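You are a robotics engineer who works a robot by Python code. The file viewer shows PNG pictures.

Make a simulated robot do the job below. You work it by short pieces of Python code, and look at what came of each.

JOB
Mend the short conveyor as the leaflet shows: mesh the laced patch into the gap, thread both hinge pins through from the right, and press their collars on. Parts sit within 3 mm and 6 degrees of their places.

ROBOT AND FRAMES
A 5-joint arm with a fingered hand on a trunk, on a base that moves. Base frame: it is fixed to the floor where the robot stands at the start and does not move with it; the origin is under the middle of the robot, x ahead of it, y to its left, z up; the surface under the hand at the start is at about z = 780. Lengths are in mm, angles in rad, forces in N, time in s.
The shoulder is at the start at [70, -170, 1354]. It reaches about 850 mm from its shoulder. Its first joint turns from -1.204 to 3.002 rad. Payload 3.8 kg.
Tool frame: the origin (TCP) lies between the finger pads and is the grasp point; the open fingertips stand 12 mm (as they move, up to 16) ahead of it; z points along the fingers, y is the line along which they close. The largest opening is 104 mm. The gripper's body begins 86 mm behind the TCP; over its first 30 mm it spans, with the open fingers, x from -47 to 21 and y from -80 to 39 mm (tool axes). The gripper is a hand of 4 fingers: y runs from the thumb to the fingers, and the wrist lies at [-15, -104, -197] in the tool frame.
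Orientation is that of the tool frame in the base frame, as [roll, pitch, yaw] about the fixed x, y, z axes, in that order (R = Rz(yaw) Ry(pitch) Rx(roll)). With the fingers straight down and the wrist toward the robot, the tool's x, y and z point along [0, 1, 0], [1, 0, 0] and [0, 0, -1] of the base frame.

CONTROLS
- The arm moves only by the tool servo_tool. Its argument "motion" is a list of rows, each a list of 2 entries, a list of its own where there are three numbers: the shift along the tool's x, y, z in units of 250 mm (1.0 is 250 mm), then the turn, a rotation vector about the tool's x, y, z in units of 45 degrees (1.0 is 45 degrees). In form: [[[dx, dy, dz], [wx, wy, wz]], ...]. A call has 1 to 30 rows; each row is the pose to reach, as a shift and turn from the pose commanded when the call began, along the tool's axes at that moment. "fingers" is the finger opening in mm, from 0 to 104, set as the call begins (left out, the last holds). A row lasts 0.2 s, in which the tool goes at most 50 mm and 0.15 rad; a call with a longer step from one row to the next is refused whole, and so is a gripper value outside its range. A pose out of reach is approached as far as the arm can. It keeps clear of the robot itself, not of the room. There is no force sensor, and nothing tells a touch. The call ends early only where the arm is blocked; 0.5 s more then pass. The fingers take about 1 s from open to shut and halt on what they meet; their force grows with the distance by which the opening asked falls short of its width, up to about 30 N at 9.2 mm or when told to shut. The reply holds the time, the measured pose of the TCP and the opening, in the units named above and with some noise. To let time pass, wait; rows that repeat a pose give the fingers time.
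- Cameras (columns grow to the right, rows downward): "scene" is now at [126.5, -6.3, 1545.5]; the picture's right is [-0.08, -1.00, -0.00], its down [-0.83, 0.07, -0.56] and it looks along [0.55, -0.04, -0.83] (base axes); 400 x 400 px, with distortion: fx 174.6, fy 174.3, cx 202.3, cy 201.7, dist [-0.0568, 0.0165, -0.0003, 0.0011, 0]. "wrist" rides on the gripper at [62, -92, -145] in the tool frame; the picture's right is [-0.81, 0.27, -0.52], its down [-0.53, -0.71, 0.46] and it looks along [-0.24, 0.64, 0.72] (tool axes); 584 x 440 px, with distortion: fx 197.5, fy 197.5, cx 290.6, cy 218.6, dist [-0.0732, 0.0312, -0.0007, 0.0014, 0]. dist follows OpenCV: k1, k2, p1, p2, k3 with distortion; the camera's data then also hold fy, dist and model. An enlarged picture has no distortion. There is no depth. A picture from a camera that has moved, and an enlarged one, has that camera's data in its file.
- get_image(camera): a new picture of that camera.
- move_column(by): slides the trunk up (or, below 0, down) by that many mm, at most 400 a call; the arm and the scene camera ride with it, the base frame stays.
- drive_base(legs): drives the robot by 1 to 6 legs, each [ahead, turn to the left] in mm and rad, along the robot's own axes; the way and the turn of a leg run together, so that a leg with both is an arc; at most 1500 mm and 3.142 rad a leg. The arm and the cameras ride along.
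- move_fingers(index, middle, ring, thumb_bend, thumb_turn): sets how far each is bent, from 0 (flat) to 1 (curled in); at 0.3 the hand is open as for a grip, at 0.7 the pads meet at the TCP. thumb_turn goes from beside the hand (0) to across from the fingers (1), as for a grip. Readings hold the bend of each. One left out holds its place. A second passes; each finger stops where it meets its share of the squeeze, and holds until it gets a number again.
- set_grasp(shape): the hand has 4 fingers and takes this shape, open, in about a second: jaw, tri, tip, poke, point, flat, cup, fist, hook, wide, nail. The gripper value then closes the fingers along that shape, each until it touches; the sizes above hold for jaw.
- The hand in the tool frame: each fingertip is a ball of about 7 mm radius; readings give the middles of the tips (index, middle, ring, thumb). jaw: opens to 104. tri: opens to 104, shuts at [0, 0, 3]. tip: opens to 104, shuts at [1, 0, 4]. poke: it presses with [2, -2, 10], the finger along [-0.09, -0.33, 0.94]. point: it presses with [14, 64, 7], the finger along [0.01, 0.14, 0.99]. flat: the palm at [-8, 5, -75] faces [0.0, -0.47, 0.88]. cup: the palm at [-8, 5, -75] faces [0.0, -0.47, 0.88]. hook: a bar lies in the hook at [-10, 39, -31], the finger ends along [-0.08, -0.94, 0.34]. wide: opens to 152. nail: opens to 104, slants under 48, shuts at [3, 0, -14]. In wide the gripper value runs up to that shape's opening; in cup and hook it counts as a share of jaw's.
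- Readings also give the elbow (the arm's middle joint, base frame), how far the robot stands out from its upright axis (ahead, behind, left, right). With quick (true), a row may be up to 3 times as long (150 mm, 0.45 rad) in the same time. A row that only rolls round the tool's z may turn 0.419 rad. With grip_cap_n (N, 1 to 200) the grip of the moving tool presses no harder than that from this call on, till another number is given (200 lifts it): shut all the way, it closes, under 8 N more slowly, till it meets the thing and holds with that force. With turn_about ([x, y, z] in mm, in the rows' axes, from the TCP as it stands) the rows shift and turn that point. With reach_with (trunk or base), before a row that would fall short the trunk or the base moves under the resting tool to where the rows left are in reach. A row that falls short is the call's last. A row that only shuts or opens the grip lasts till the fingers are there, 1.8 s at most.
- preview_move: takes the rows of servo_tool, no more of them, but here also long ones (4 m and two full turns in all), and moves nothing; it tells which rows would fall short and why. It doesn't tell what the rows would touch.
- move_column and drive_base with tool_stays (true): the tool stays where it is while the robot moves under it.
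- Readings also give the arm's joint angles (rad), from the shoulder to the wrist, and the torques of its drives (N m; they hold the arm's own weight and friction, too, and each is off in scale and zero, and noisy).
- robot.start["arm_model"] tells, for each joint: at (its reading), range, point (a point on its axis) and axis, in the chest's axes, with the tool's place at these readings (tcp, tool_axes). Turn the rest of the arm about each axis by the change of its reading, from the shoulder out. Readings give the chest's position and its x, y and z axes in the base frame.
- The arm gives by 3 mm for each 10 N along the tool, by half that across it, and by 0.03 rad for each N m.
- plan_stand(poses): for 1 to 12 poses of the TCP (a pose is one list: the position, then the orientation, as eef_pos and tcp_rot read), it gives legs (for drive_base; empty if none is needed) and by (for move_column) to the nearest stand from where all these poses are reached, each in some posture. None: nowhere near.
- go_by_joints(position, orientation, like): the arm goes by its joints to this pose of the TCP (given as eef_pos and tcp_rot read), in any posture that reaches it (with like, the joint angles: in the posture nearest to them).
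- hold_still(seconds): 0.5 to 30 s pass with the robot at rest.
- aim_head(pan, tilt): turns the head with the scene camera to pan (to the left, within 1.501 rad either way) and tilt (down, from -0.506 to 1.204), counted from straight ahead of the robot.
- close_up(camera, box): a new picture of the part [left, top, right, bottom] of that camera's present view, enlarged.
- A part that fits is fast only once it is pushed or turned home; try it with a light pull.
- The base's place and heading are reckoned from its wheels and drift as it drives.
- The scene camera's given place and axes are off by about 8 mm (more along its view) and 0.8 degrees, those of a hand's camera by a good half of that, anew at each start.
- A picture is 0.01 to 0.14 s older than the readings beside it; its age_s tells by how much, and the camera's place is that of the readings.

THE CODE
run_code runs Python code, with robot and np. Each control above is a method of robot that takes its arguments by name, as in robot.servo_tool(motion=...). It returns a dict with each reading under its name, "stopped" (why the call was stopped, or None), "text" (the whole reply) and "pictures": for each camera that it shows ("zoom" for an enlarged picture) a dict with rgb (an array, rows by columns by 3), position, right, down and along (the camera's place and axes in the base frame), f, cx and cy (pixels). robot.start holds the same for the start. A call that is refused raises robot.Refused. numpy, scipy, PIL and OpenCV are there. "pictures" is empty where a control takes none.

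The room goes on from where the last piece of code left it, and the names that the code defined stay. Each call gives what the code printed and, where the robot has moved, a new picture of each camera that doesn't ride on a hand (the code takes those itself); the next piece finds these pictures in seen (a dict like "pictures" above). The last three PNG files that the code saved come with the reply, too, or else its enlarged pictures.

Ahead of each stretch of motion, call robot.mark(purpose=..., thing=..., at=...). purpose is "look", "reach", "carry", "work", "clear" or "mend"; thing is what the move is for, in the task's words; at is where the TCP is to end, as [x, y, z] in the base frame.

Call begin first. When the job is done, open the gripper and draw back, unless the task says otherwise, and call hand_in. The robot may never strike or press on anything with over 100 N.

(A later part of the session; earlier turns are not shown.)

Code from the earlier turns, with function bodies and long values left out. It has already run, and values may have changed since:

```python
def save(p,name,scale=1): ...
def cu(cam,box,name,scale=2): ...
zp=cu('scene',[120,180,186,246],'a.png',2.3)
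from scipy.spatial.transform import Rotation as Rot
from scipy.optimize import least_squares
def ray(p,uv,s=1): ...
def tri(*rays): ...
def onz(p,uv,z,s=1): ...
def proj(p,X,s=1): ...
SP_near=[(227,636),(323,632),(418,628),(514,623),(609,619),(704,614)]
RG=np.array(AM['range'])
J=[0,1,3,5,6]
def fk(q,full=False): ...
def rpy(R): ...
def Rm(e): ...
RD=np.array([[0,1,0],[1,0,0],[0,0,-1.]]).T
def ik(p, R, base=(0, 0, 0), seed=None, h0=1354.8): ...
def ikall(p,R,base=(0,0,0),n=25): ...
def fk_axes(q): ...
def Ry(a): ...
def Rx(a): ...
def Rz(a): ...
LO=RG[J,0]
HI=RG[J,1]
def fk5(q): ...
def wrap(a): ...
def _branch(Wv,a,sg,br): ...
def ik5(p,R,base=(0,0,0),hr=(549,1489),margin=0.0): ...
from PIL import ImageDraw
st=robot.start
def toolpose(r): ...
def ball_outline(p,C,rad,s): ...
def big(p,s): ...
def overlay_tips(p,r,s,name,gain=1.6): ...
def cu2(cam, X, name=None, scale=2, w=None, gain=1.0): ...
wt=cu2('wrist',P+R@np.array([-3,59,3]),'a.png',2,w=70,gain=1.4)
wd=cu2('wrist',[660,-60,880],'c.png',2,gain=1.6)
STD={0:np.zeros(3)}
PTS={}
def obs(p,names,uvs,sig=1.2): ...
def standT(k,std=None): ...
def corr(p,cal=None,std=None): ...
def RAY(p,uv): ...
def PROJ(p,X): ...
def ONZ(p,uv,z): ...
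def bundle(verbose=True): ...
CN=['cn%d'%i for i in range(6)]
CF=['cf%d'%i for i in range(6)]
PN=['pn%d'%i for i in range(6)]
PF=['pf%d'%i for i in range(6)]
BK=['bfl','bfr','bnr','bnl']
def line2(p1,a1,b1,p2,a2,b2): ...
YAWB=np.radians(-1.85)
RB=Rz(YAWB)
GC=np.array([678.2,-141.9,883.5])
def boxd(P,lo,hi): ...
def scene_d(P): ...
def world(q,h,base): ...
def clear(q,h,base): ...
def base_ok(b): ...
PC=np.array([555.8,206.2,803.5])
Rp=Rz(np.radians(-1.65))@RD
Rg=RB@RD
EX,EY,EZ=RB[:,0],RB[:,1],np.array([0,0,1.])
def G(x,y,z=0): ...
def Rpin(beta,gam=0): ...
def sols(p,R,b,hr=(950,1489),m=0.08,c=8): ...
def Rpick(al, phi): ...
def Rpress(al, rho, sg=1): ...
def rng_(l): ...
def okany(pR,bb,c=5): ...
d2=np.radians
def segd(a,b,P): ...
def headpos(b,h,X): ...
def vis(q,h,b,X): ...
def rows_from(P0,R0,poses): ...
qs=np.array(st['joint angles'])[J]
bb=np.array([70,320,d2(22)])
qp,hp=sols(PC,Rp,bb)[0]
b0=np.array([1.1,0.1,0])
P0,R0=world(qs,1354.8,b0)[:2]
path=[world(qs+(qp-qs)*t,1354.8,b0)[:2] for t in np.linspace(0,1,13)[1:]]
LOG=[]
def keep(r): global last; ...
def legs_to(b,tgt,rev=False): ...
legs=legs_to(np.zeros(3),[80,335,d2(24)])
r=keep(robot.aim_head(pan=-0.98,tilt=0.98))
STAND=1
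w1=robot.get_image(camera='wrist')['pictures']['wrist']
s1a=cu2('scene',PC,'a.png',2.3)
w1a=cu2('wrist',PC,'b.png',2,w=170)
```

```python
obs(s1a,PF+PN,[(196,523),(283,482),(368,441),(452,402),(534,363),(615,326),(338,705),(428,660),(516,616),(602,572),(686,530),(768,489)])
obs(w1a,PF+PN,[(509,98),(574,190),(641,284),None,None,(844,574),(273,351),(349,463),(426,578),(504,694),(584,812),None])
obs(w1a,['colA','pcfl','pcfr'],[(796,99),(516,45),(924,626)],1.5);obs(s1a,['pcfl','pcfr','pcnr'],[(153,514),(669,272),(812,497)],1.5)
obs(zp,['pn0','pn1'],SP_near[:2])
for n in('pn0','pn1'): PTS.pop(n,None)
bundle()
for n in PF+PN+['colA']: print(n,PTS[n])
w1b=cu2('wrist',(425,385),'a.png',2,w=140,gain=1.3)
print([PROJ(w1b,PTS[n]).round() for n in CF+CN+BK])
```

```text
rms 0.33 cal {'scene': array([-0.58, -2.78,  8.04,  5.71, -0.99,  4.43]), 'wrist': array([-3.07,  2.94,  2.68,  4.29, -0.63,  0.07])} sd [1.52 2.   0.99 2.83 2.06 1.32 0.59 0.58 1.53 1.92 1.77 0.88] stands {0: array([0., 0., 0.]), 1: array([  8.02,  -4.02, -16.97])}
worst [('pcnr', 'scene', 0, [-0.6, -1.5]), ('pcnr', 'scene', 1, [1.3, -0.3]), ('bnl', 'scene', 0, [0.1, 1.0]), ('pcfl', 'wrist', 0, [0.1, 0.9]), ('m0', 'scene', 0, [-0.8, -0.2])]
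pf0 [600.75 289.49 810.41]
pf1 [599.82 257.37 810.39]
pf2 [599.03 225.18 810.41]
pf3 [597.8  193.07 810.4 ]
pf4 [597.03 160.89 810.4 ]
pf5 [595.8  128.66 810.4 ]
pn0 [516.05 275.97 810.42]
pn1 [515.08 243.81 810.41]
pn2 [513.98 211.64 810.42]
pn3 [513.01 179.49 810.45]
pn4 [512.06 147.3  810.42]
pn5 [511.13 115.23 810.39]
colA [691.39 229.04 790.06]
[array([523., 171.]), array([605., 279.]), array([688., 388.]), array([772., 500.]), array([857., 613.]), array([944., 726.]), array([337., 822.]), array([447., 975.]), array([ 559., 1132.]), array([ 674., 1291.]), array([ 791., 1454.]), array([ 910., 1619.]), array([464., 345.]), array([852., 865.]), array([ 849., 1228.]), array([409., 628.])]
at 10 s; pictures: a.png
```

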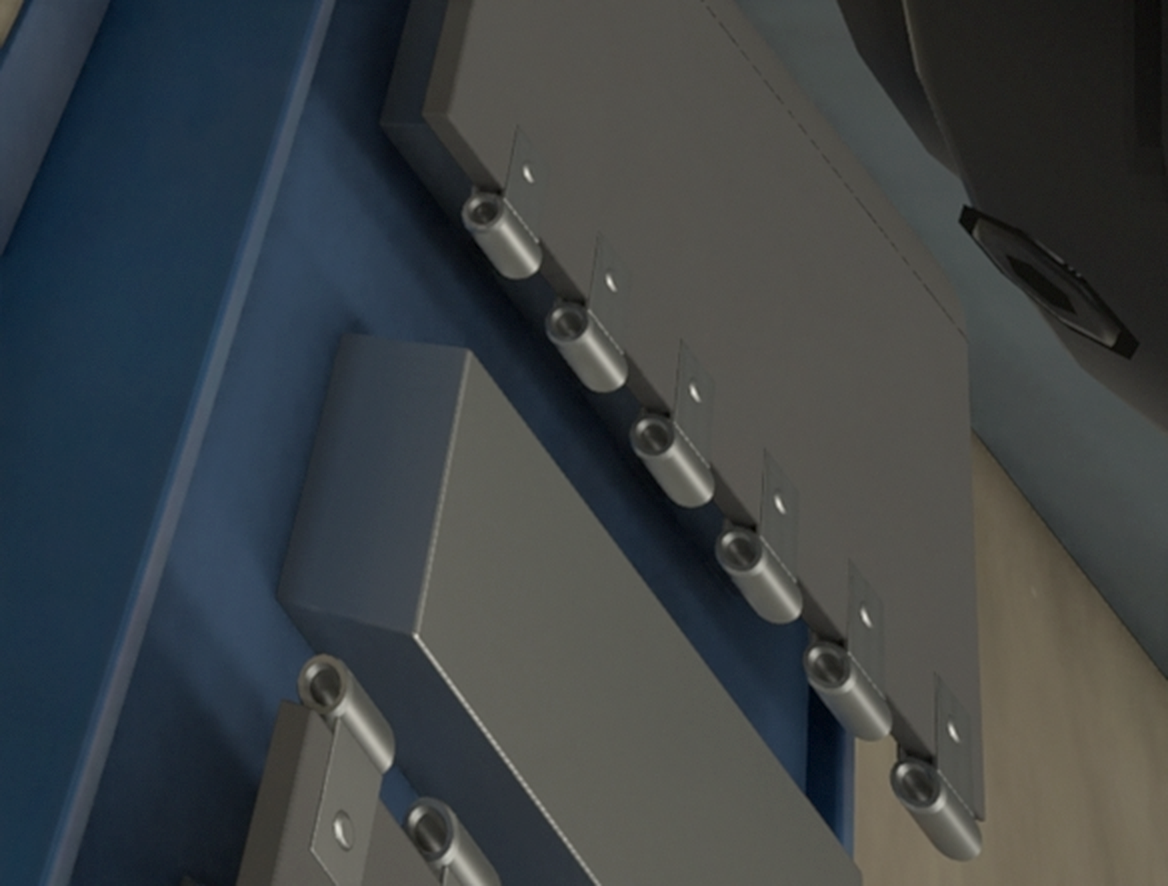

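```python
obs(w1b,CF+['cn0','bfl','bnl'],[(528,173),(611,281),(695,392),(780,503),(866,617),(953,731),(343,830),(470,350),(417,636)],2)
bundle()
def frames():
    global GC,RB,EX,EY,PCc,RPc,YAWB
    cn=np.array([PTS[n] for n in CN]);cf=np.array([PTS[n] for n in CF]);k=np.arange(6)-2.5
    d=-(k@cn+k@cf)/(2*k@k);YAWB=np.arctan2(-d[0],d[1]);RB=Rz(YAWB);EX,EY=RB[:,0],RB[:,1]
    GC=(cn.mean(0)+cf.mean(0))/2-[0,0,5];print('gap',GC,np.degrees(YAWB),'pitch',np.linalg.norm(d),'rows',(cf.mean(0)-cn.mean(0))@RB)
    cn=np.array([PTS[n] for n in PN]);cf=np.array([PTS[n] for n in PF]);d=-(k@cn+k@cf)/(2*k@k);RPc=Rz(np.arctan2(-d[0],d[1]))
    PCc=(cn.mean(0)+cf.mean(0))/2-[0,0,5];print('patch',PCc,np.degrees(np.arctan2(-d[0],d[1])),'pitch',np.linalg.norm(d),'rows',(cf.mean(0)-cn.mean(0))@RPc)
frames()
def onplane(p,uv,P0,n):
    o,d=RAY(p,uv);return o+d*((P0-o)@n)/(d@n)
L=lambda X:(X-GC)@RB
for n in BK+['enl','enr','efl']: print(n,L(PTS[n]))
for n in ['pcfl','pcfr','pcnr']: print(n,(PTS[n]-PCc)@RPc)
# loop lengths from clip corners in wd
zt=GC[2]+4.6
print('clip',[L(ONZ(wd,uv,zt)) for uv in [(306,506),(381,556),(494,637),(565,686)]])
print('clip patch',[(ONZ(w1a,uv,PCc[2]+4.6)-PCc)@RPc for uv in [(287,308),(316,350),(361,417),(391,460),(232,415),(204,371)]])
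for n,uv in zip(CF+CN[:2],[(484,211),(567,323),(652,436),(738,549),(826,664),(915,781),(323,685),(429,829)]): print(n,L(onplane(w1b,uv,PTS[n]+7*EY,EY)))
print('rim',[L(onplane(w1b,uv,PTS['cn0']+7*EY,EY)) for uv in [(298,683),(322,654),(348,690),(327,716)]],'bore',[L(onplane(w1b,uv,PTS['cn0']+7*EY,EY)) for uv in [(305,683),(322,664),(341,688),(325,707)]])
print('belt edge',[L(onplane(w1b,uv,PTS['efl'],EY)) for uv in [(446,113),(424,113)]])
```

```text
rms 0.36 cal {'scene': array([ 0.13, -2.1 ,  6.91,  6.9 , -2.39,  4.36]), 'wrist': array([-3.09,  3.46,  2.81,  6.86, -0.72,  0.34])} sd [1.45 1.74 0.81 2.42 1.94 1.21 0.54 0.52 1.5  1.45 1.42 0.85] stands {0: array([0., 0., 0.]), 1: array([  7.89,  -3.51, -16.96])}
worst [('pcnr', 'scene', 0, [-0.6, -1.6]), ('pcnr', 'scene', 1, [1.5, -0.4]), ('pcfl', 'wrist', 0, [0.2, 1.4]), ('bnl', 'scene', 0, [0.5, 1.1]), ('m0', 'scene', 0, [-1.0, -0.1])]
gap [ 676.45 -142.84  885.52] -1.8921682526604475 pitch 32.18606414921977 rows [156.72 -15.49   0.01]
patch [556.28 203.26 805.37] -1.7005708123742633 pitch 32.21141749104243 rows [84.46 16.18  0.01]
bfl [31.99 69.94 -3.46]
bfr [ 32.15 -69.87  -3.44]
bnr [-30.88 -70.3   -3.46]
bnl [-31.33  69.65  -3.45]
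enl [-67.89  99.66   4.7 ]
enr [ -67.63 -100.49    4.71]
efl [ 67.52 100.28   4.69]
pcfl [ 53.6  100.21   3.72]
pcfr [  53.19 -100.35    3.67]
pcnr [ -52.02 -101.17    3.62]
clip [array([-86.09,  94.63,   4.6 ]), array([-85.52,  82.23,   4.6 ]), array([-85.69,  62.43,   4.6 ]), array([-85.45,  49.97,   4.6 ])]
clip patch [array([-34.52,  78.59,   4.6 ]), array([-34.42,  66.15,   4.6 ]), array([-34.48,  46.64,   4.6 ]), array([-34.33,  34.05,   4.6 ]), array([-56.34,  66.37,   4.6 ]), array([-56.11,  78.46,   4.6 ])]
cf0 [60.39 79.65  1.29]
cf1 [60.2  47.51  1.07]
cf2 [60.21 15.34  1.01]
cf3 [ 60.53 -16.78   0.92]
cf4 [ 60.84 -49.01   0.96]
cf5 [ 61.   -81.17   1.02]
cn0 [-60.43  95.23   0.73]
cn1 [-60.14  63.05   0.83]
rim [array([-61.42,  95.23,  -4.51]), array([-55.18,  95.23,  -0.92]), array([-59.96,  95.23,   6.  ]), array([-65.35,  95.23,   2.93])] bore [array([-61.04,  95.23,  -3.06]), array([-56.9 ,  95.23,  -0.45]), array([-59.99,  95.23,   4.51]), array([-63.98,  95.23,   2.13])]
belt edge [array([ 68.57, 100.28,   3.66]), array([ 68.45, 100.28,  -2.17])]
at 10 s; pictures: none, as the robot has not moved
```

```python
def toR(X): R,t=standT(STAND);return R.T@(np.array(X,float)-t)
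def toW(X): R,t=standT(STAND);return R@np.array(X,float)+t
def RtoR(M): return standT(STAND)[0].T@M
def RtoW(M): return standT(STAND)[0]@M
def state(r=None):
    r=r or last;c=np.array(r['chest position']);ax=np.array(r['chest axes']);th=np.arctan2(ax[0,1],ax[0,0])
    cw=toW(c);return np.array(r['joint angles'])[J],c[2],np.array([cw[0],cw[1],th+STD[STAND][2]/1000])
def tcpW(r=None): r=r or last;return toW(r['eef_pos']),RtoW(Rm(r['tcp_rot']))
robot.mark(purpose='reach',thing='laced patch',at=list(map(float,toR(PCc))))
r=keep(robot.set_grasp(shape='wide'));print(r['bend'],r['fingertips'])
q,h,b=state();print(q,h,b,world(q,h,b)[0],tcpW()[0])
print(sols(PCc+[0,0,0],RPc@RD,b),sols(GC,RB@RD,b))
wv=cu2('wrist',(262,262),'a.png',2,w=280,gain=1.3)
sv=cu2('scene',tcpW()[0],'b.png',2.3,gain=1.3)
```

```text
stopped None t 10.6 eef [535.4, 272.5, 1028.2] [-3.14, 0.0, 2.03] gap 150.7 q [-0.923, 2.377, 0.0, 2.402, 0.0, -0.831, 2.375] base [58.4, 327.3, 0.459] chest [56.9, 324.2, 1354.8]
[0.15, 0.17, 0.16, 0.0, 1.0] [[5.9, 81.9, -13.9], [-9.9, 81.9, -12.8], [-28.1, 79.7, -12.5], [0.2, -82.6, -15.4]]
[-0.92  2.38  2.4  -0.83  2.38] 1354.8 [ 72.06 329.84   0.44] [ 550.66  269.95 1029.67] [ 549.61  270.03 1028.2 ]
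[(array([-0.31,  0.43,  1.88, -1.02,  0.72]), 1341.8165505698685)] [(array([-1.  ,  1.63,  1.15,  0.14,  2.03]), 1298.0642031922073)]
at 11 s; pictures: scene, a.png, b.png
```

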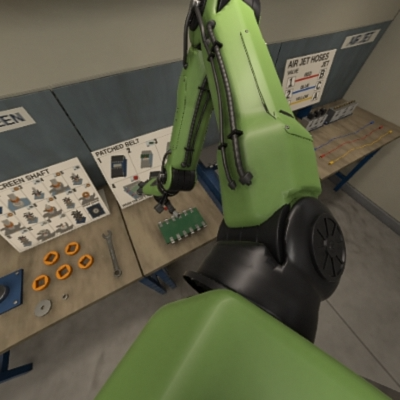

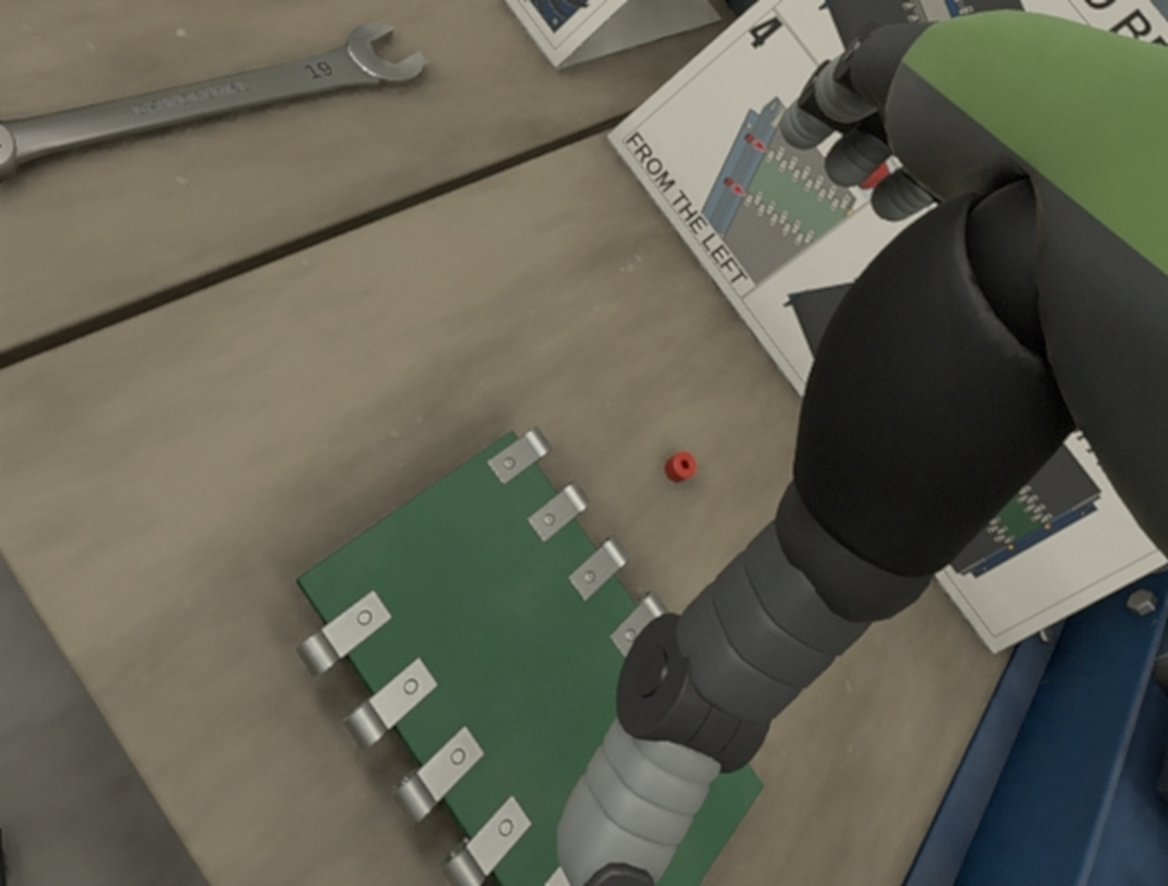

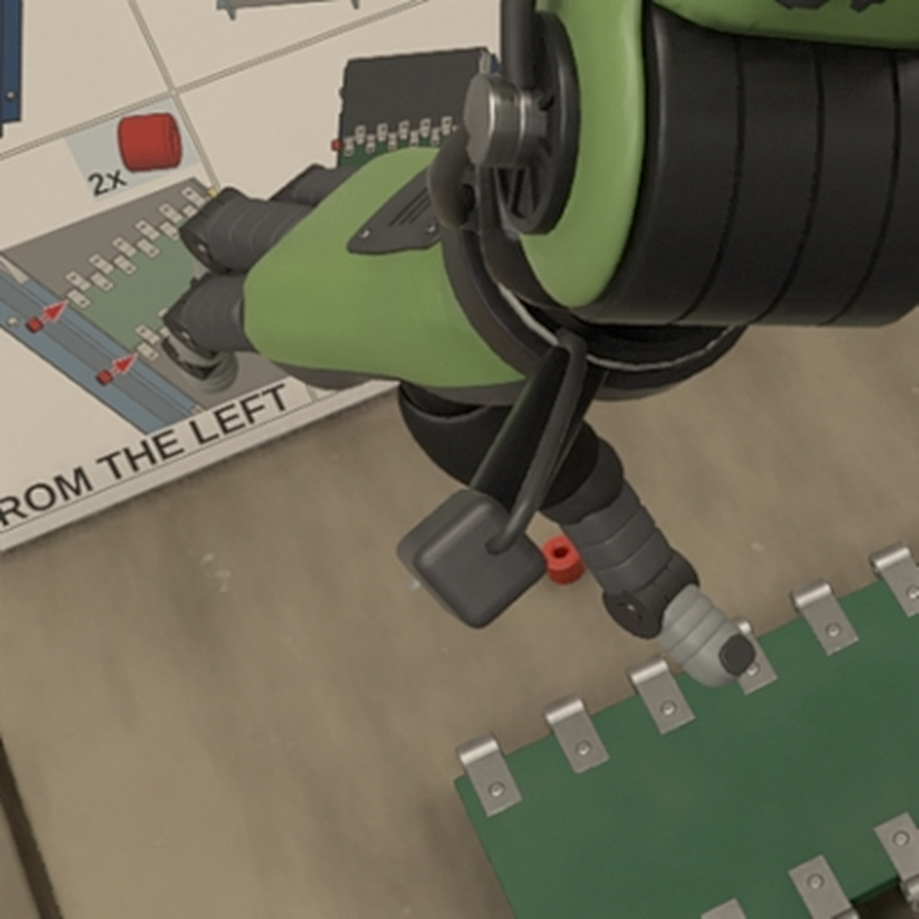

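```python
P,R=tcpW()
T_=lambda X:(X-P)@R
h1=tri(RAY(w1a,(726,318)),RAY(s1a,(293,342)));h2=tri(RAY(wv,(651,673)),RAY(sv,(627,608)))
print('hub open',T_(h1[0]),h1[1],'hub wide',T_(h2[0]),h2[1])
for hh,t in((h1,[0,-59.7,2.2]),(h2,[0.2,-82.6,-15.4])):
    d=np.array(t)-T_(hh[0]);print('slant',np.degrees(np.arctan2(-d[1],d[2])),np.hypot(d[1],d[2]))
print('nail',T_(tri(RAY(w1a,(680,519)),RAY(s1a,(377,381)))[0]))
P0_,R0_=toolpose(st)
for nm,pic,uv in[('DIP',wt,(541,205)),('PIP',wt,(722,57))]:
    X=onplane(pic,uv,P0_+R0_@[13.5,0,0],R0_[:,0]);print(nm,(X-P0_)@R0_)
wi=cu2('wrist',P+R@[6,75,-20],'a.png',2,w=70,gain=1.6)
def ovl(p,r,name,gain=1.4,extra=()):
    im=big(p,p['s']).point(lambda v:min(255,int(255*(v/255)**(1/gain))));d=ImageDraw.Draw(im);P,R=tcpW(r);c=corr(p)
    for t in r['fingertips']: d.line(ball_outline(c,P+R@np.array(t),7,p['s']),fill=(255,0,0))
    for X in extra:
        u,v=PROJ(p,X);d.line([(u-7,v),(u+7,v)],fill=(0,255,255));d.line([(u,v-7),(u,v+7)],fill=(0,255,255))
    im.save(name)
ovl(wi,last,'a.png',1.6);ovl(sv,last,'b.png')
```

```text
hub open [ 11.1  -52.25 -21.91] [0.58, 0.58] hub wide [ 10.48 -64.07 -32.42] [0.83, 0.83]
slant 17.17516206997957 25.23555864418558
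slant 47.441425459588515 25.159633266973675
nail [ -0.38 -64.92   0.83]
DIP [13.5  55.54 -9.99]
PIP [ 13.5   51.96 -29.93]
at 11 s; pictures: a.png, b.png
```

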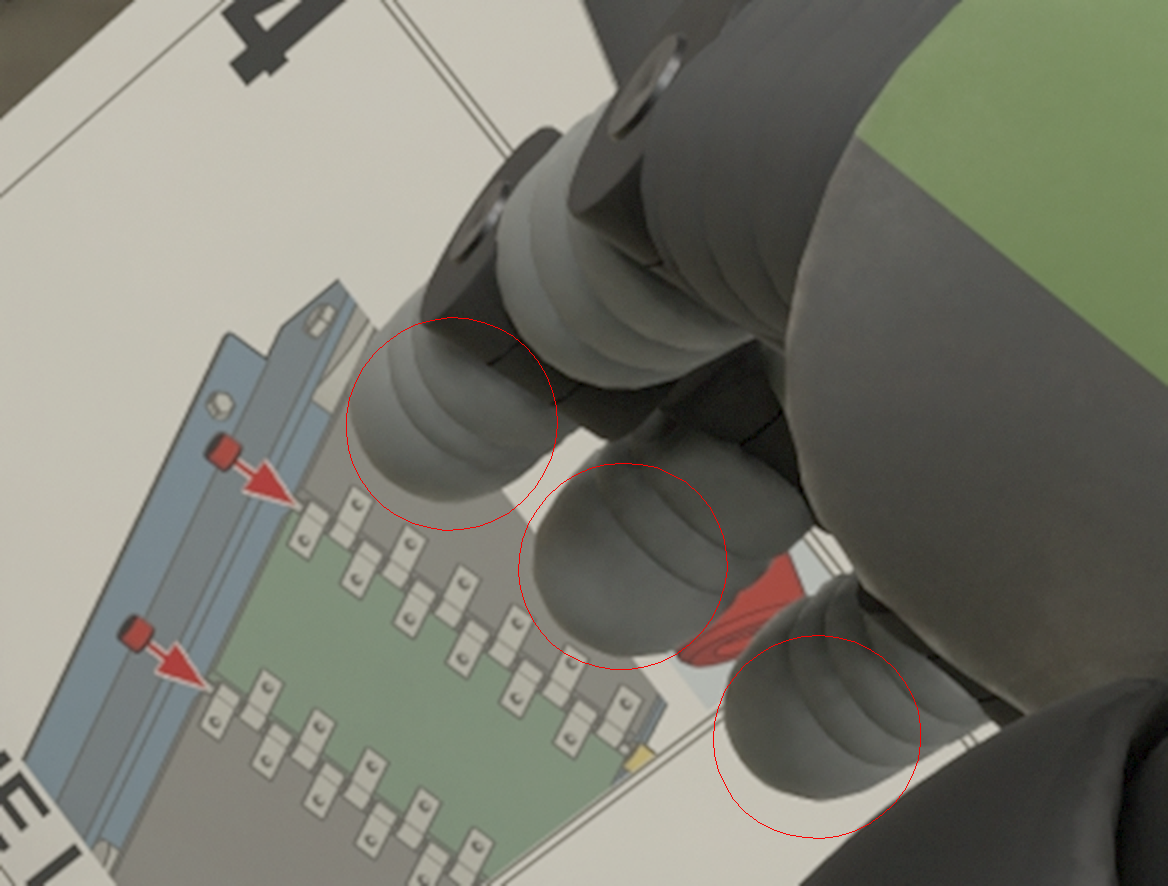

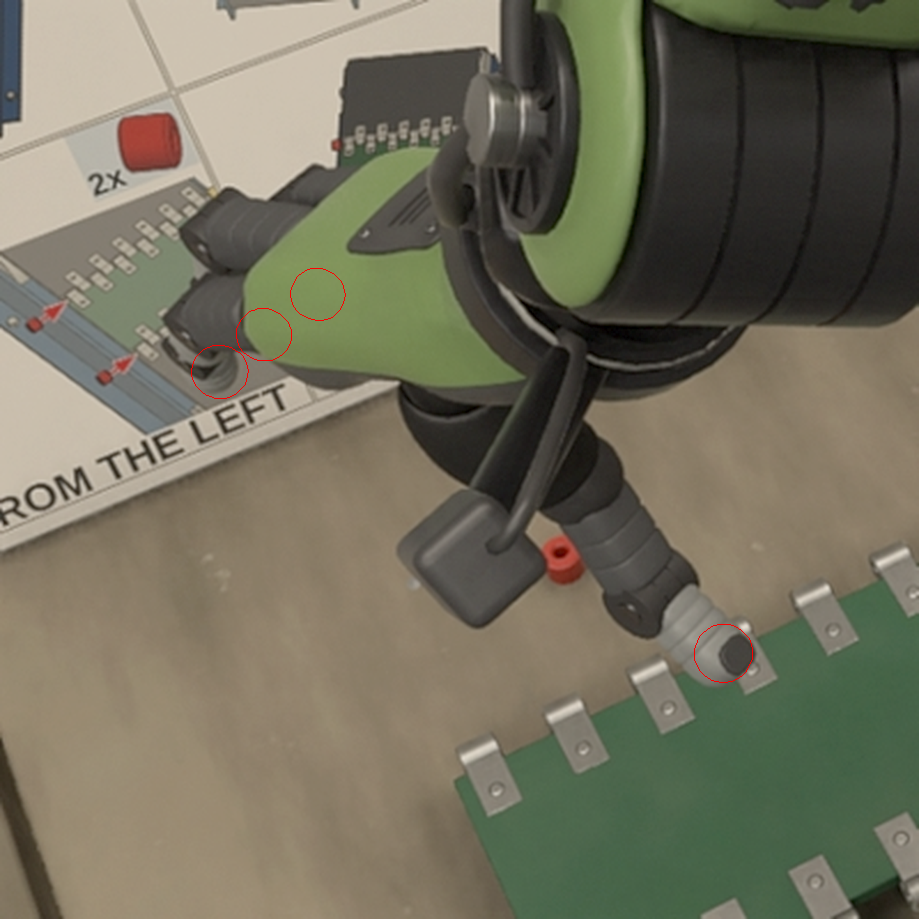

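```python
def rigid(A,B):  # B ~ R A + t
    A=np.array(A,float);B=np.array(B,float);a=A.mean(0);b=B.mean(0);u,s,vt=np.linalg.svd((B-b).T@(A-a));R=u@np.diag([1,1,np.linalg.det(u@vt)])@vt;return R,b-R@a
def rv(R): return Rot.from_matrix(R).as_rotvec()
def ikw(p,R,h,b,seed,w=(1,1,1),pt=(0,0,0),Aw=np.eye(3)):
    # tool point pt exactly at p; orientation as near as the five joints allow (weights about axes Aw)
    pt=np.array(pt,float)
    def f(q):
        pp,RR=world(q,h,b)[:2];return np.r_[(pp+RR@pt-p)*10,100*np.array(w)*(Aw.T@rv(RR@R.T)),(q-seed)*0.01]
    s=least_squares(f,np.clip(seed,LO+.02,HI-.02),bounds=(LO+.015,HI-.015));pp,RR=world(s.x,h,b)[:2]
    return s.x,np.linalg.norm(pp+RR@pt-p),np.degrees(Aw.T@rv(RR@R.T))
def smooth(qs,h,b,n=8,wr=200,wq=60,cl=25,tipcl=None,extra=None):
    # qs: fixed joint waypoints; short, smooth, clear path between each pair
    out=[qs[0]]
    for qa,qb in zip(qs[:-1],qs[1:]):
        x0=np.array([qa+(qb-qa)*t for t in np.linspace(0,1,n+2)[1:-1]])
        c0=min(cl,min(clear(qa,h,b)),min(clear(qb,h,b)))
        def f(x):
            Q=np.vstack([qa,x.reshape(-1,5),qb]);Wd=[world(q,h,b) for q in Q];r=[]
            for i in range(len(Q)-1): r+=[Wd[i+1][0]-Wd[i][0],wr*rv(Wd[i+1][1]@Wd[i][1].T),wq*(Q[i+1]-Q[i])]
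            for q,w_ in zip(Q[1:-1],Wd[1:-1]):
                r.append(3*np.minimum(np.array(clear(q,h,b))-c0,0))
                if extra: r.append(np.atleast_1d(extra(w_[0],w_[1])))
            return np.concatenate(r)
        s=least_squares(f,np.clip(x0,LO+.03,HI-.03).ravel(),bounds=(np.tile(LO+.02,n),np.tile(HI-.02,n)),max_nfev=25)
        out+=list(s.x.reshape(-1,5))+[qb]
    return np.array(out)
from scipy.interpolate import PchipInterpolator
def timed(Q,h,b,vmax=35,wmax=0.11,qmax=0.16,ease=True,vend=None):
    Wd=[world(q,h,b) for q in Q]
    c=[max(np.linalg.norm(Wd[i+1][0]-Wd[i][0])/vmax,np.linalg.norm(rv(Wd[i+1][1]@Wd[i][1].T))/wmax,np.abs(Q[i+1]-Q[i]).max()/qmax,1e-4) for i in range(len(Q)-1)]
    s=np.r_[0,np.cumsum(c)];f=PchipInterpolator(s,Q);n=max(1,int(np.ceil(s[-1]*(1.0 if not ease else 1)+(2 if ease and s[-1]>1 else 0))))
    v=np.ones(n)
    if ease and n>=4: v[0]=0.5;v[-1]=0.25;v[-2]=0.55
    elif ease and n==3: v[-1]=0.5
    return f(np.cumsum(v)/v.sum()*s[-1])
def show(Q,h,b):
    for q in Q:
        p,R=world(q,h,b)[:2];print(p.round(1),'z',R[:,2],'y',R[:,1],'q',q,'clear',np.round(clear(q,h,b)))
def mkrows(Qt,q,h,b):
    P0,R0=world(q,h,b)[:2];return rows_from(P0,R0,[world(x,h,b)[:2] for x in Qt])
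def go(Qt,**kw):
    q,h,b=state();rows=mkrows(Qt,q,h,b);pv=robot.preview_move(motion=rows)
    if 'every row is in reach' not in pv['text']: print('PREVIEW',pv['text']);return None
    r=keep(robot.servo_tool(motion=rows,**kw));q2,h2,b2=state();print('joint error',(q2-Qt[-1]).round(4)*1000,'mrad; model tcp',world(q2,h2,b2)[0],'read',tcpW()[0],'aim',world(Qt[-1],h,b)[0]);return r
DZ=2.5
Rg_,tg_=rigid([[0.1,-59.6,2.2],[6.1,61.3,1.5],[-28.1,58.0,0.1]],[[-59.9,-8.05,DZ],[59.9,-8.05+17.2,DZ],[59.9,-8.05-17.2,DZ]])
print('tool in patch',tg_,np.degrees(rv(Rg_@RD.T)))
q,h,b=state()
pk=(PCc+RPc@tg_,RPc@Rg_);pl=(GC+RB@tg_,RB@Rg_)
print(sols(*pk,b),sols(*pl,b))
```

```text
tool in patch [-0.51 -2.7   4.23] [2.36 0.56 5.34]
[] [(array([-0.97,  1.62,  1.07,  0.31,  1.95]), 1290.4626425006063)]
at 11 s; pictures: none, as the robot has not moved
```

```python
print(ik5(*pk,b))
seed=np.array([-0.31,0.43,1.88,-1.02,0.72])
for hh in range(1160,1421,20):
    for sd in (seed,np.array([-1,1.7,2.2,-0.9,2.1])):
        qq,e,dr=ikw(*pk,hh,b,sd);print(hh,qq,round(e,2),dr,np.round(clear(qq,hh,b)),end='  |  ')
    print()
```

```text
[(array([-1.1 ,  2.21,  2.31, -0.97,  2.55]), 1191.6970236788738)]
1160 [-0.29  0.68  2.44 -1.55  0.85] 0.05 [-7.78 -9.79 -5.89] [ 59. 112. 146.]  |  1160 [-0.97  2.02  2.4  -1.05  2.34] 0.03 [ 1.24 -4.68  0.52] [ 62. 162. 197.]  |  
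1180 [-0.33  0.68  2.39 -1.46  0.87] 0.05 [-6.49 -9.29 -5.11] [ 59. 118. 146.]  |  1180 [-1.05  2.13  2.34 -0.99  2.47] 0.01 [ 0.74 -1.39  0.39] [ 61. 169. 206.]  |  
1200 [-0.35  0.66  2.34 -1.38  0.86] 0.04 [-5.59 -8.48 -4.51] [ 60. 125. 146.]  |  1200 [-1.14  2.26  2.29 -0.97  2.61] 0.0 [-0.62  0.69 -0.36] [ 61. 173. 210.]  |  
1220 [-0.37  0.63  2.29 -1.31  0.85] 0.03 [-4.93 -7.56 -4.02] [ 61. 132. 143.]  |  1220 [-1.14  2.23  2.17 -0.7   2.58] 0.17 [2.47 8.31 2.2 ] [ 56. 176. 237.]  |  
1240 [-0.37  0.6   2.23 -1.25  0.83] 0.03 [-4.41 -6.64 -3.61] [ 61. 140. 139.]  |  1240 [-1.14  2.19  1.99 -0.3   2.61] 7.39 [ 9.45 19.9   3.13] [ 51. 160. 278.]  |  
1260 [-0.38  0.57  2.17 -1.19  0.8 ] 0.02 [-3.97 -5.77 -3.24] [ 62. 148. 135.]  |  1260 [-1.14  2.14  1.98 -0.28  2.65] 25.99 [12.16 20.84 -1.27] [ 66. 163. 283.]  |  
1280 [-0.37  0.54  2.1  -1.13  0.78] 0.02 [-3.57 -4.98 -2.9 ] [ 63. 153. 131.]  |  1280 [-1.14  2.09  1.98 -0.28  2.67] 44.56 [13.94 21.16 -4.31] [ 82. 168. 286.]  |  
1300 [-0.37  0.51  2.04 -1.07  0.75] 0.02 [-3.2  -4.26 -2.59] [ 63. 159. 124.]  |  1300 [-1.14  2.05  1.97 -0.28  2.68] 63.06 [15.47 21.34 -6.95] [ 98. 174. 288.]  |  
1320 [-0.36  0.48  1.97 -1.01  0.73] 0.01 [-2.86 -3.62 -2.3 ] [ 64. 164. 118.]  |  1320 [-0.36  0.48  1.97 -1.01  0.73] 0.01 [-2.86 -3.62 -2.3 ] [ 64. 164. 118.]  |  
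1340 [-0.35  0.46  1.9  -0.95  0.7 ] 0.01 [-2.54 -3.06 -2.03] [ 64. 167. 112.]  |  1340 [-0.35  0.46  1.9  -0.95  0.7 ] 0.01 [-2.54 -3.06 -2.03] [ 64. 167. 112.]  |  
1360 [-0.34  0.43  1.83 -0.9   0.68] 0.01 [-2.24 -2.56 -1.78] [ 63. 168. 106.]  |  1360 [-0.34  0.43  1.83 -0.9   0.68] 0.01 [-2.24 -2.56 -1.78] [ 63. 168. 106.]  |  
1380 [-0.32  0.41  1.75 -0.83  0.65] 0.01 [-1.96 -2.13 -1.54] [ 63. 169.  98.]  |  1380 [-0.32  0.41  1.75 -0.83  0.65] 0.01 [-1.96 -2.13 -1.54] [ 63. 169.  98.]  |  
1400 [-0.3   0.38  1.67 -0.77  0.63] 0.01 [-1.7  -1.76 -1.33] [ 63. 169.  91.]  |  1400 [-0.3   0.38  1.67 -0.77  0.63] 0.01 [-1.7  -1.76 -1.33] [ 63. 169.  91.]  |  
1420 [-0.28  0.36  1.59 -0.71  0.61] 0.01 [-1.46 -1.43 -1.14] [ 63. 170.  84.]  |  1420 [-0.28  0.36  1.59 -0.71  0.61] 0.01 [-1.46 -1.43 -1.14] [ 63. 170.  84.]  |
at 11 s; pictures: none, as the robot has not moved
```

```python
for dp,dr in [((0,0,0),(0,0,0)),((4,0,0),(0,0,0)),((0,4,0),(0,0,0)),((0,-4,0),(0,0,0)),((0,0,0),(1,0,0)),((0,0,0),(-2,0,0)),((0,0,0),(0,1,0)),((0,0,0),(0,-1,0)),((0,0,0),(0,0,1)),((0,0,0),(0,0,-1))]:
    print(dp,dr,[(qq,round(hh,1)) for qq,hh in ik5(pk[0]+dp,Rot.from_rotvec(d2(dr)).as_matrix()@pk[1],b,(950,1489))])
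print(RG)
```

```text
(0, 0, 0) (0, 0, 0) [(array([-1.1 ,  2.21,  2.31, -0.97,  2.55]), 1191.7)]
(4, 0, 0) (0, 0, 0) [(array([-1.1 ,  2.22,  2.29, -0.96,  2.56]), 1193.0)]
(0, 4, 0) (0, 0, 0) [(array([-1.11,  2.24,  2.31, -0.98,  2.58]), 1191.6)]
(0, -4, 0) (0, 0, 0) [(array([-1.09,  2.17,  2.31, -0.97,  2.52]), 1192.0)]
(0, 0, 0) (1, 0, 0) [(array([-1.07,  2.16,  2.31, -0.96,  2.51]), 1187.8)]
(0, 0, 0) (-2, 0, 0) [(array([-0.19,  0.3 ,  1.31, -0.54,  0.52]), 1477.9)]
(0, 0, 0) (0, 1, 0) [(array([-1.12,  2.23,  2.29, -0.95,  2.57]), 1197.6)]
(0, 0, 0) (0, -1, 0) [(array([-1.08,  2.18,  2.33, -1.  ,  2.52]), 1185.7)]
(0, 0, 0) (0, 0, 1) [(array([-1.08,  2.18,  2.31, -0.96,  2.51]), 1189.4)]
(0, 0, 0) (0, 0, -1) [(array([-1.12,  2.23,  2.3 , -0.99,  2.59]), 1194.4)]
[[-1.15  2.97]
 [-0.4   2.57]
 [ 0.    0.  ]
 [ 0.03  2.51]
 [ 0.    0.  ]
 [-2.01  2.01]
 [-3.    3.  ]]
at 11 s; pictures: none, as the robot has not moved
```

```python
q,h,b=state();(qp,hp),=ik5(*pk,b,(1100,1300))
Q=smooth([q,qp],h,b,n=4);Qt=timed(Q,h,b);show(Qt,h,b)
robot.mark(purpose='reach',thing='laced patch',at=list(map(float,toR(pk[0]))))
r=go(Qt,fingers=134)
if r:
    print(r['bend'],r['fingertips'])
    r=keep(robot.move_column(by=float(hp+25-state()[1])))
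    w2=cu2('wrist',PCc+[0,10,0],'a.png',2,w=260);ovl(w2,last,'a.png',1.2,[PTS[n] for n in PF+PN])
```

```text
[ 551.4  262.3 1022.7] z [ 0.    0.01 -1.  ] y [0.92 0.39 0.  ] q [-0.94  2.35  2.39 -0.85  2.39] clear [276. 352. 189.]
[ 552.7  246.6 1009.2] z [-0.    0.01 -1.  ] y [0.95 0.31 0.  ] q [-0.99  2.31  2.38 -0.9   2.42] clear [262. 336. 194.]
[553.9 230.5 996. ] z [-0.01  0.02 -1.  ] y [ 0.98  0.22 -0.  ] q [-1.03  2.27  2.36 -0.93  2.46] clear [248. 320. 200.]
[554.9 214.  983. ] z [-0.01  0.03 -1.  ] y [ 0.99  0.13 -0.  ] q [-1.07  2.23  2.33 -0.96  2.51] clear [235. 304. 207.]
[555.5 204.8 975.9] z [-0.01  0.04 -1.  ] y [ 1.    0.09 -0.01] q [-1.09  2.21  2.32 -0.97  2.54] clear [228. 295. 208.]
[555.7 200.6 972.7] z [-0.01  0.04 -1.  ] y [ 1.    0.06 -0.01] q [-1.1   2.21  2.31 -0.97  2.55] clear [224. 291. 209.]
stopped None t 12.3 eef [541.1, 203.1, 972.0] [-3.13, -0.046, 1.652] gap 133.3 q [-1.096, 2.197, 0.0, 2.309, 0.0, -0.967, 2.541] base [58.4, 327.3, 0.459] chest [56.8, 324.4, 1354.4]
joint error [ 2.2 -8.6  0.9  6.1 -8.7] mrad; model tcp [554.11 200.41 971.86] read [554.13 200.54 972.  ] aim [555.69 200.58 972.7 ]
[0.23, 0.23, 0.2, 0.0, 1.0] [[5.7, 70.9, -5.9], [-10.4, 72.7, -5.0], [-28.1, 75.8, -9.0], [-0.2, -70.4, -5.2]]
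stopped None t 14.4 eef [541.6, 203.5, 834.3] [-3.13, -0.044, 1.653] gap 133.7 q [-1.098, 2.201, 0.0, 2.309, 0.0, -0.969, 2.545] base [58.4, 327.3, 0.459] chest [56.6, 325.4, 1216.6]
at 14 s; pictures: scene, a.png
```

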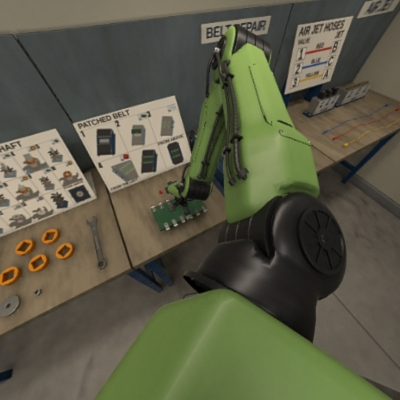

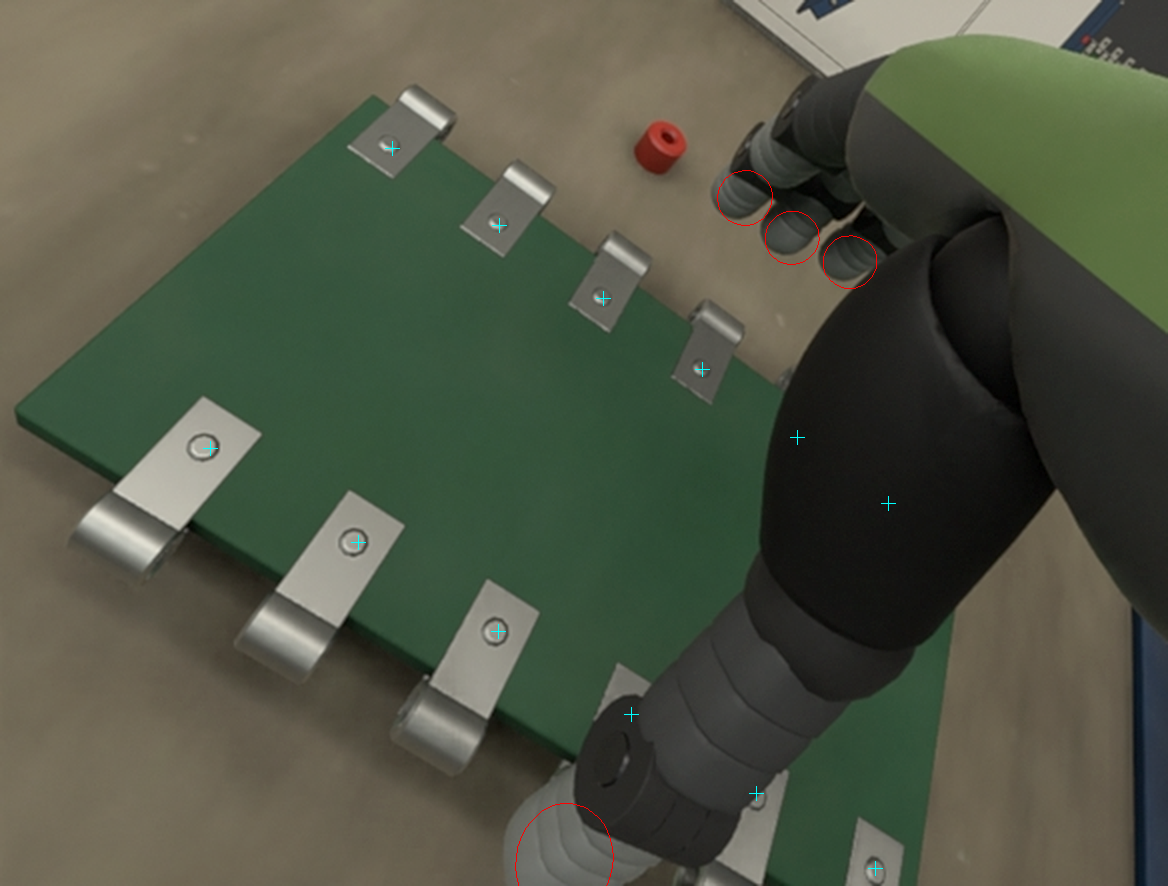

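```python
obs(w2,PF[:4]+PN[:3]+['pn5','colA','pcfl'],[(388,145),(498,223),(602,297),(701,368),(203,447),(353,542),(495,631),(875,870),(667,136),(374,96)],1.5)
bundle();frames()
s2=cu2('scene',PCc,'b.png',2.3);ovl(s2,last,'b.png',1.2,[PTS[n] for n in PF+PN])
P,R=tcpW()
w2b=cu2('wrist',P+R@[0,-62,15],'a.png',2,w=150);ovl(w2b,last,'a.png',1.3,[PTS[n] for n in PF+PN])
print('tips in patch frame',[(P+R@np.array(t)-PCc)@RPc for t in last['fingertips']])
pk=(PCc+RPc@tg_,RPc@Rg_);print('tcp error',P-pk[0],np.degrees(rv(R@pk[1].T)))
```

```text
rms 0.44 cal {'scene': array([ 0.96, -2.62,  7.05,  6.39, -4.24,  3.74]), 'wrist': array([-2.34,  3.27,  3.53,  7.35, -3.6 , -0.03])} sd [1.42 1.5  0.76 1.9  1.83 1.15 0.47 0.42 0.85 1.01 0.75 0.81] stands {0: array([0., 0., 0.]), 1: array([  7.55,  -3.51, -16.58])}
worst [('pcnr', 'scene', 0, [-0.5, -1.6]), ('pcnr', 'scene', 1, [1.5, -0.4]), ('pcfl', 'wrist', 0, [0.3, 1.4]), ('colA', 'wrist', 1, [0.2, 1.4]), ('bnl', 'scene', 0, [0.5, 1.2])]
gap [ 677.4  -142.19  884.6 ] -1.8061140058439364 pitch 32.21471779315533 rows [156.77 -15.44  -0.02]
patch [556.02 203.85 805.75] -1.592752720453466 pitch 32.21251349613168 rows [84.42 16.14  0.01]
tips in patch frame [array([71.29,  9.49, 35.44]), array([73.15, -7.42, 32.89]), array([ 76.47, -24.21,  35.42]), array([-75.55,  -9.67,  37.12])]
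tcp error [-1.25 -0.25 24.32] [0.12 0.22 0.03]
at 14 s; pictures: b.png, a.png
```

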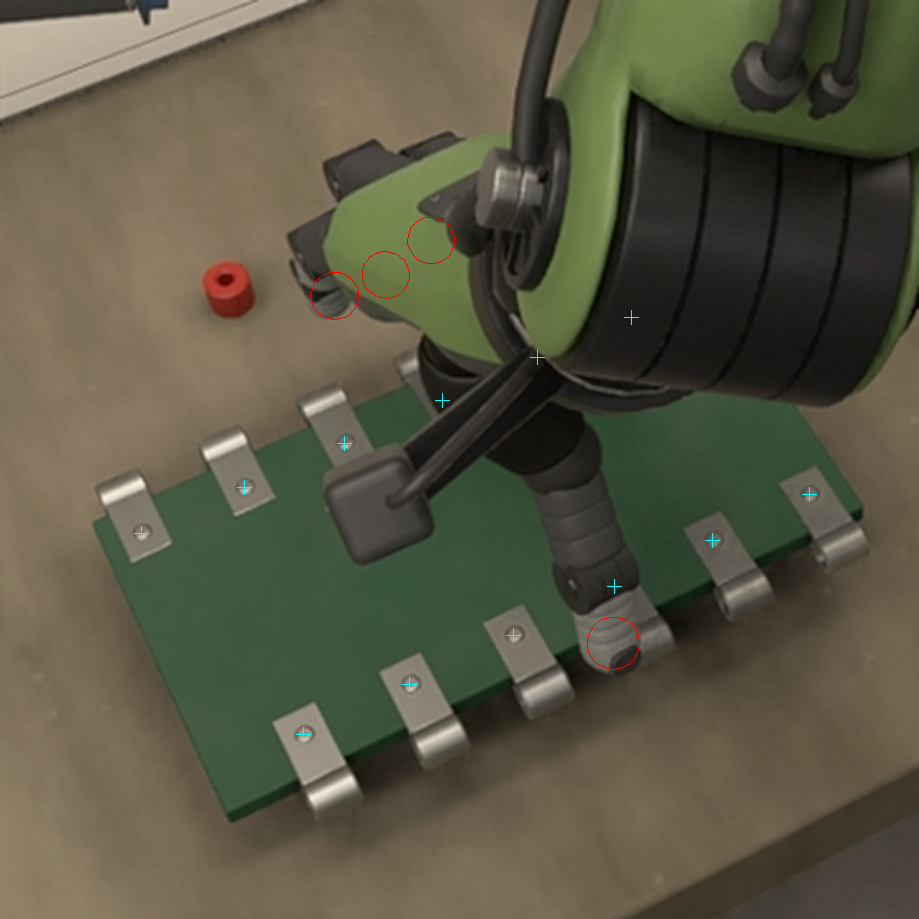

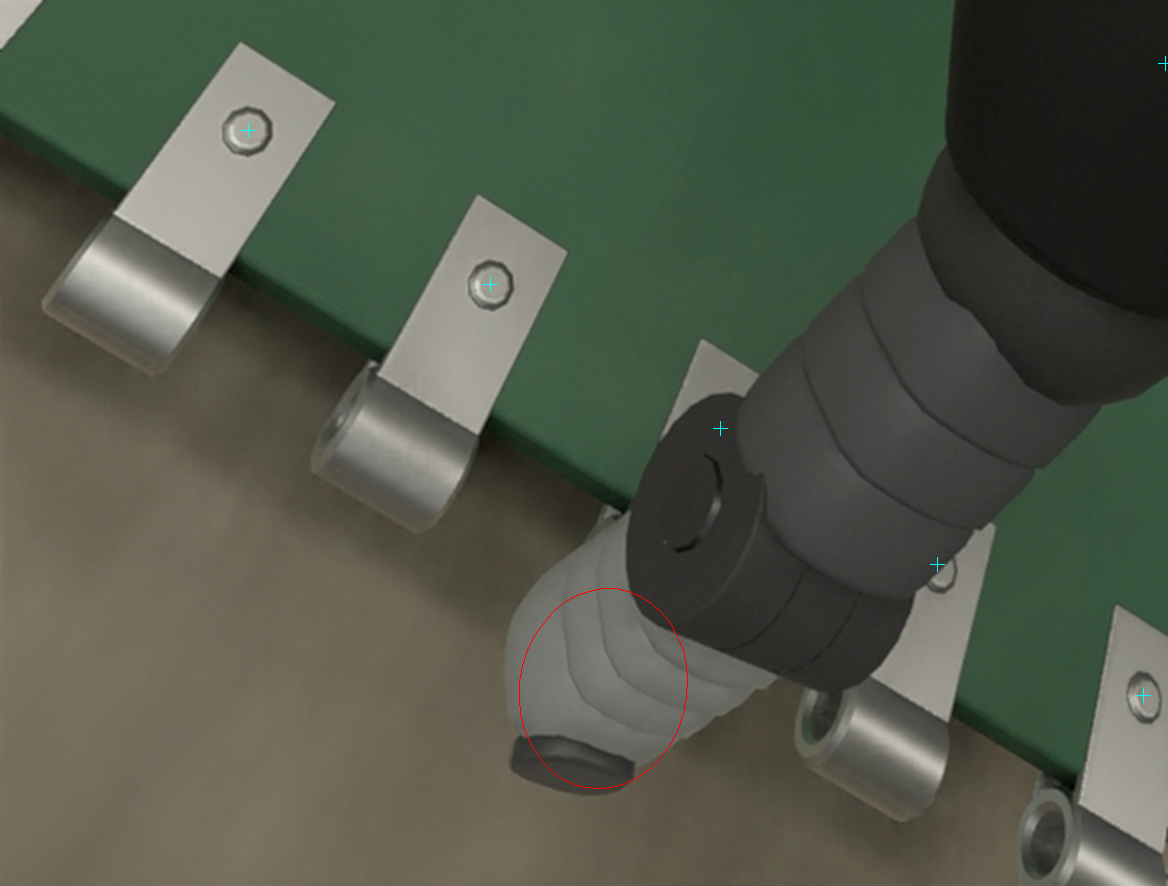

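```python
r=keep(robot.move_column(by=-24.3))
r=keep(robot.move_fingers(index=0.42,ring=0.42,thumb_bend=0.42,thumb_turn=0.97));print(r['bend'],r['fingertips'],r['text'][-300:])
P,R=tcpW();print('tips in patch frame',[(P+R@np.array(t)-PCc)@RPc for t in last['fingertips']])
w3=cu2('wrist',PCc+[0,10,0],'a.png',2,w=300);ovl(w3,last,'a.png',1.2,[PTS[n] for n in PF+PN])
s3=cu2('scene',PCc,'b.png',2.3);ovl(s3,last,'b.png',1.2,[PTS[n] for n in PF+PN])
```

```text
stopped None t 15.3 eef [541.2, 203.7, 810.6] [-3.129, -0.042, 1.652] gap 133.7 q [-1.101, 2.208, 0.0, 2.306, 0.0, -0.967, 2.552] base [58.4, 327.3, 0.459] chest [56.4, 326.4, 1192.2]
stopped None t 17.2 eef [541.7, 203.3, 811.1] [-3.133, -0.042, 1.648] gap 102.4 q [-1.1, 2.204, 0.0, 2.309, 0.0, -0.974, 2.552] base [58.4, 327.4, 0.459] chest [56.9, 326.2, 1192.2]
[0.36, 0.22, 0.41, 0.38, 0.92] [[6.2, 52.1, 2.1], [-11.2, 74.1, -5.7], [-27.7, 45.9, -0.1], [9.7, -65.7, -0.5]] 3, 1259.4]
trunk travel left (down, up): [-644.0, 296.0]
robot x, y, heading: [58.4, 327.4, 0.459]
stands out: [463.0, 272.0, 309.0, 524.0]
chest position: [56.9, 326.2, 1192.2]
chest axes: [[0.8972, 0.4417, -0.0002], [-0.4417, 0.8972, 0.0002], [0.0003, -0.0001, 1.0]]
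head pan, tilt: [-0.977, 0.981]
tips in patch frame [array([49.67,  7.7 ,  3.06]), array([73.22, -7.99,  9.93]), array([ 46.51, -26.68,   3.89]), array([-67.94,   0.63,   6.82])]
at 17 s; pictures: scene, a.png, b.png
```

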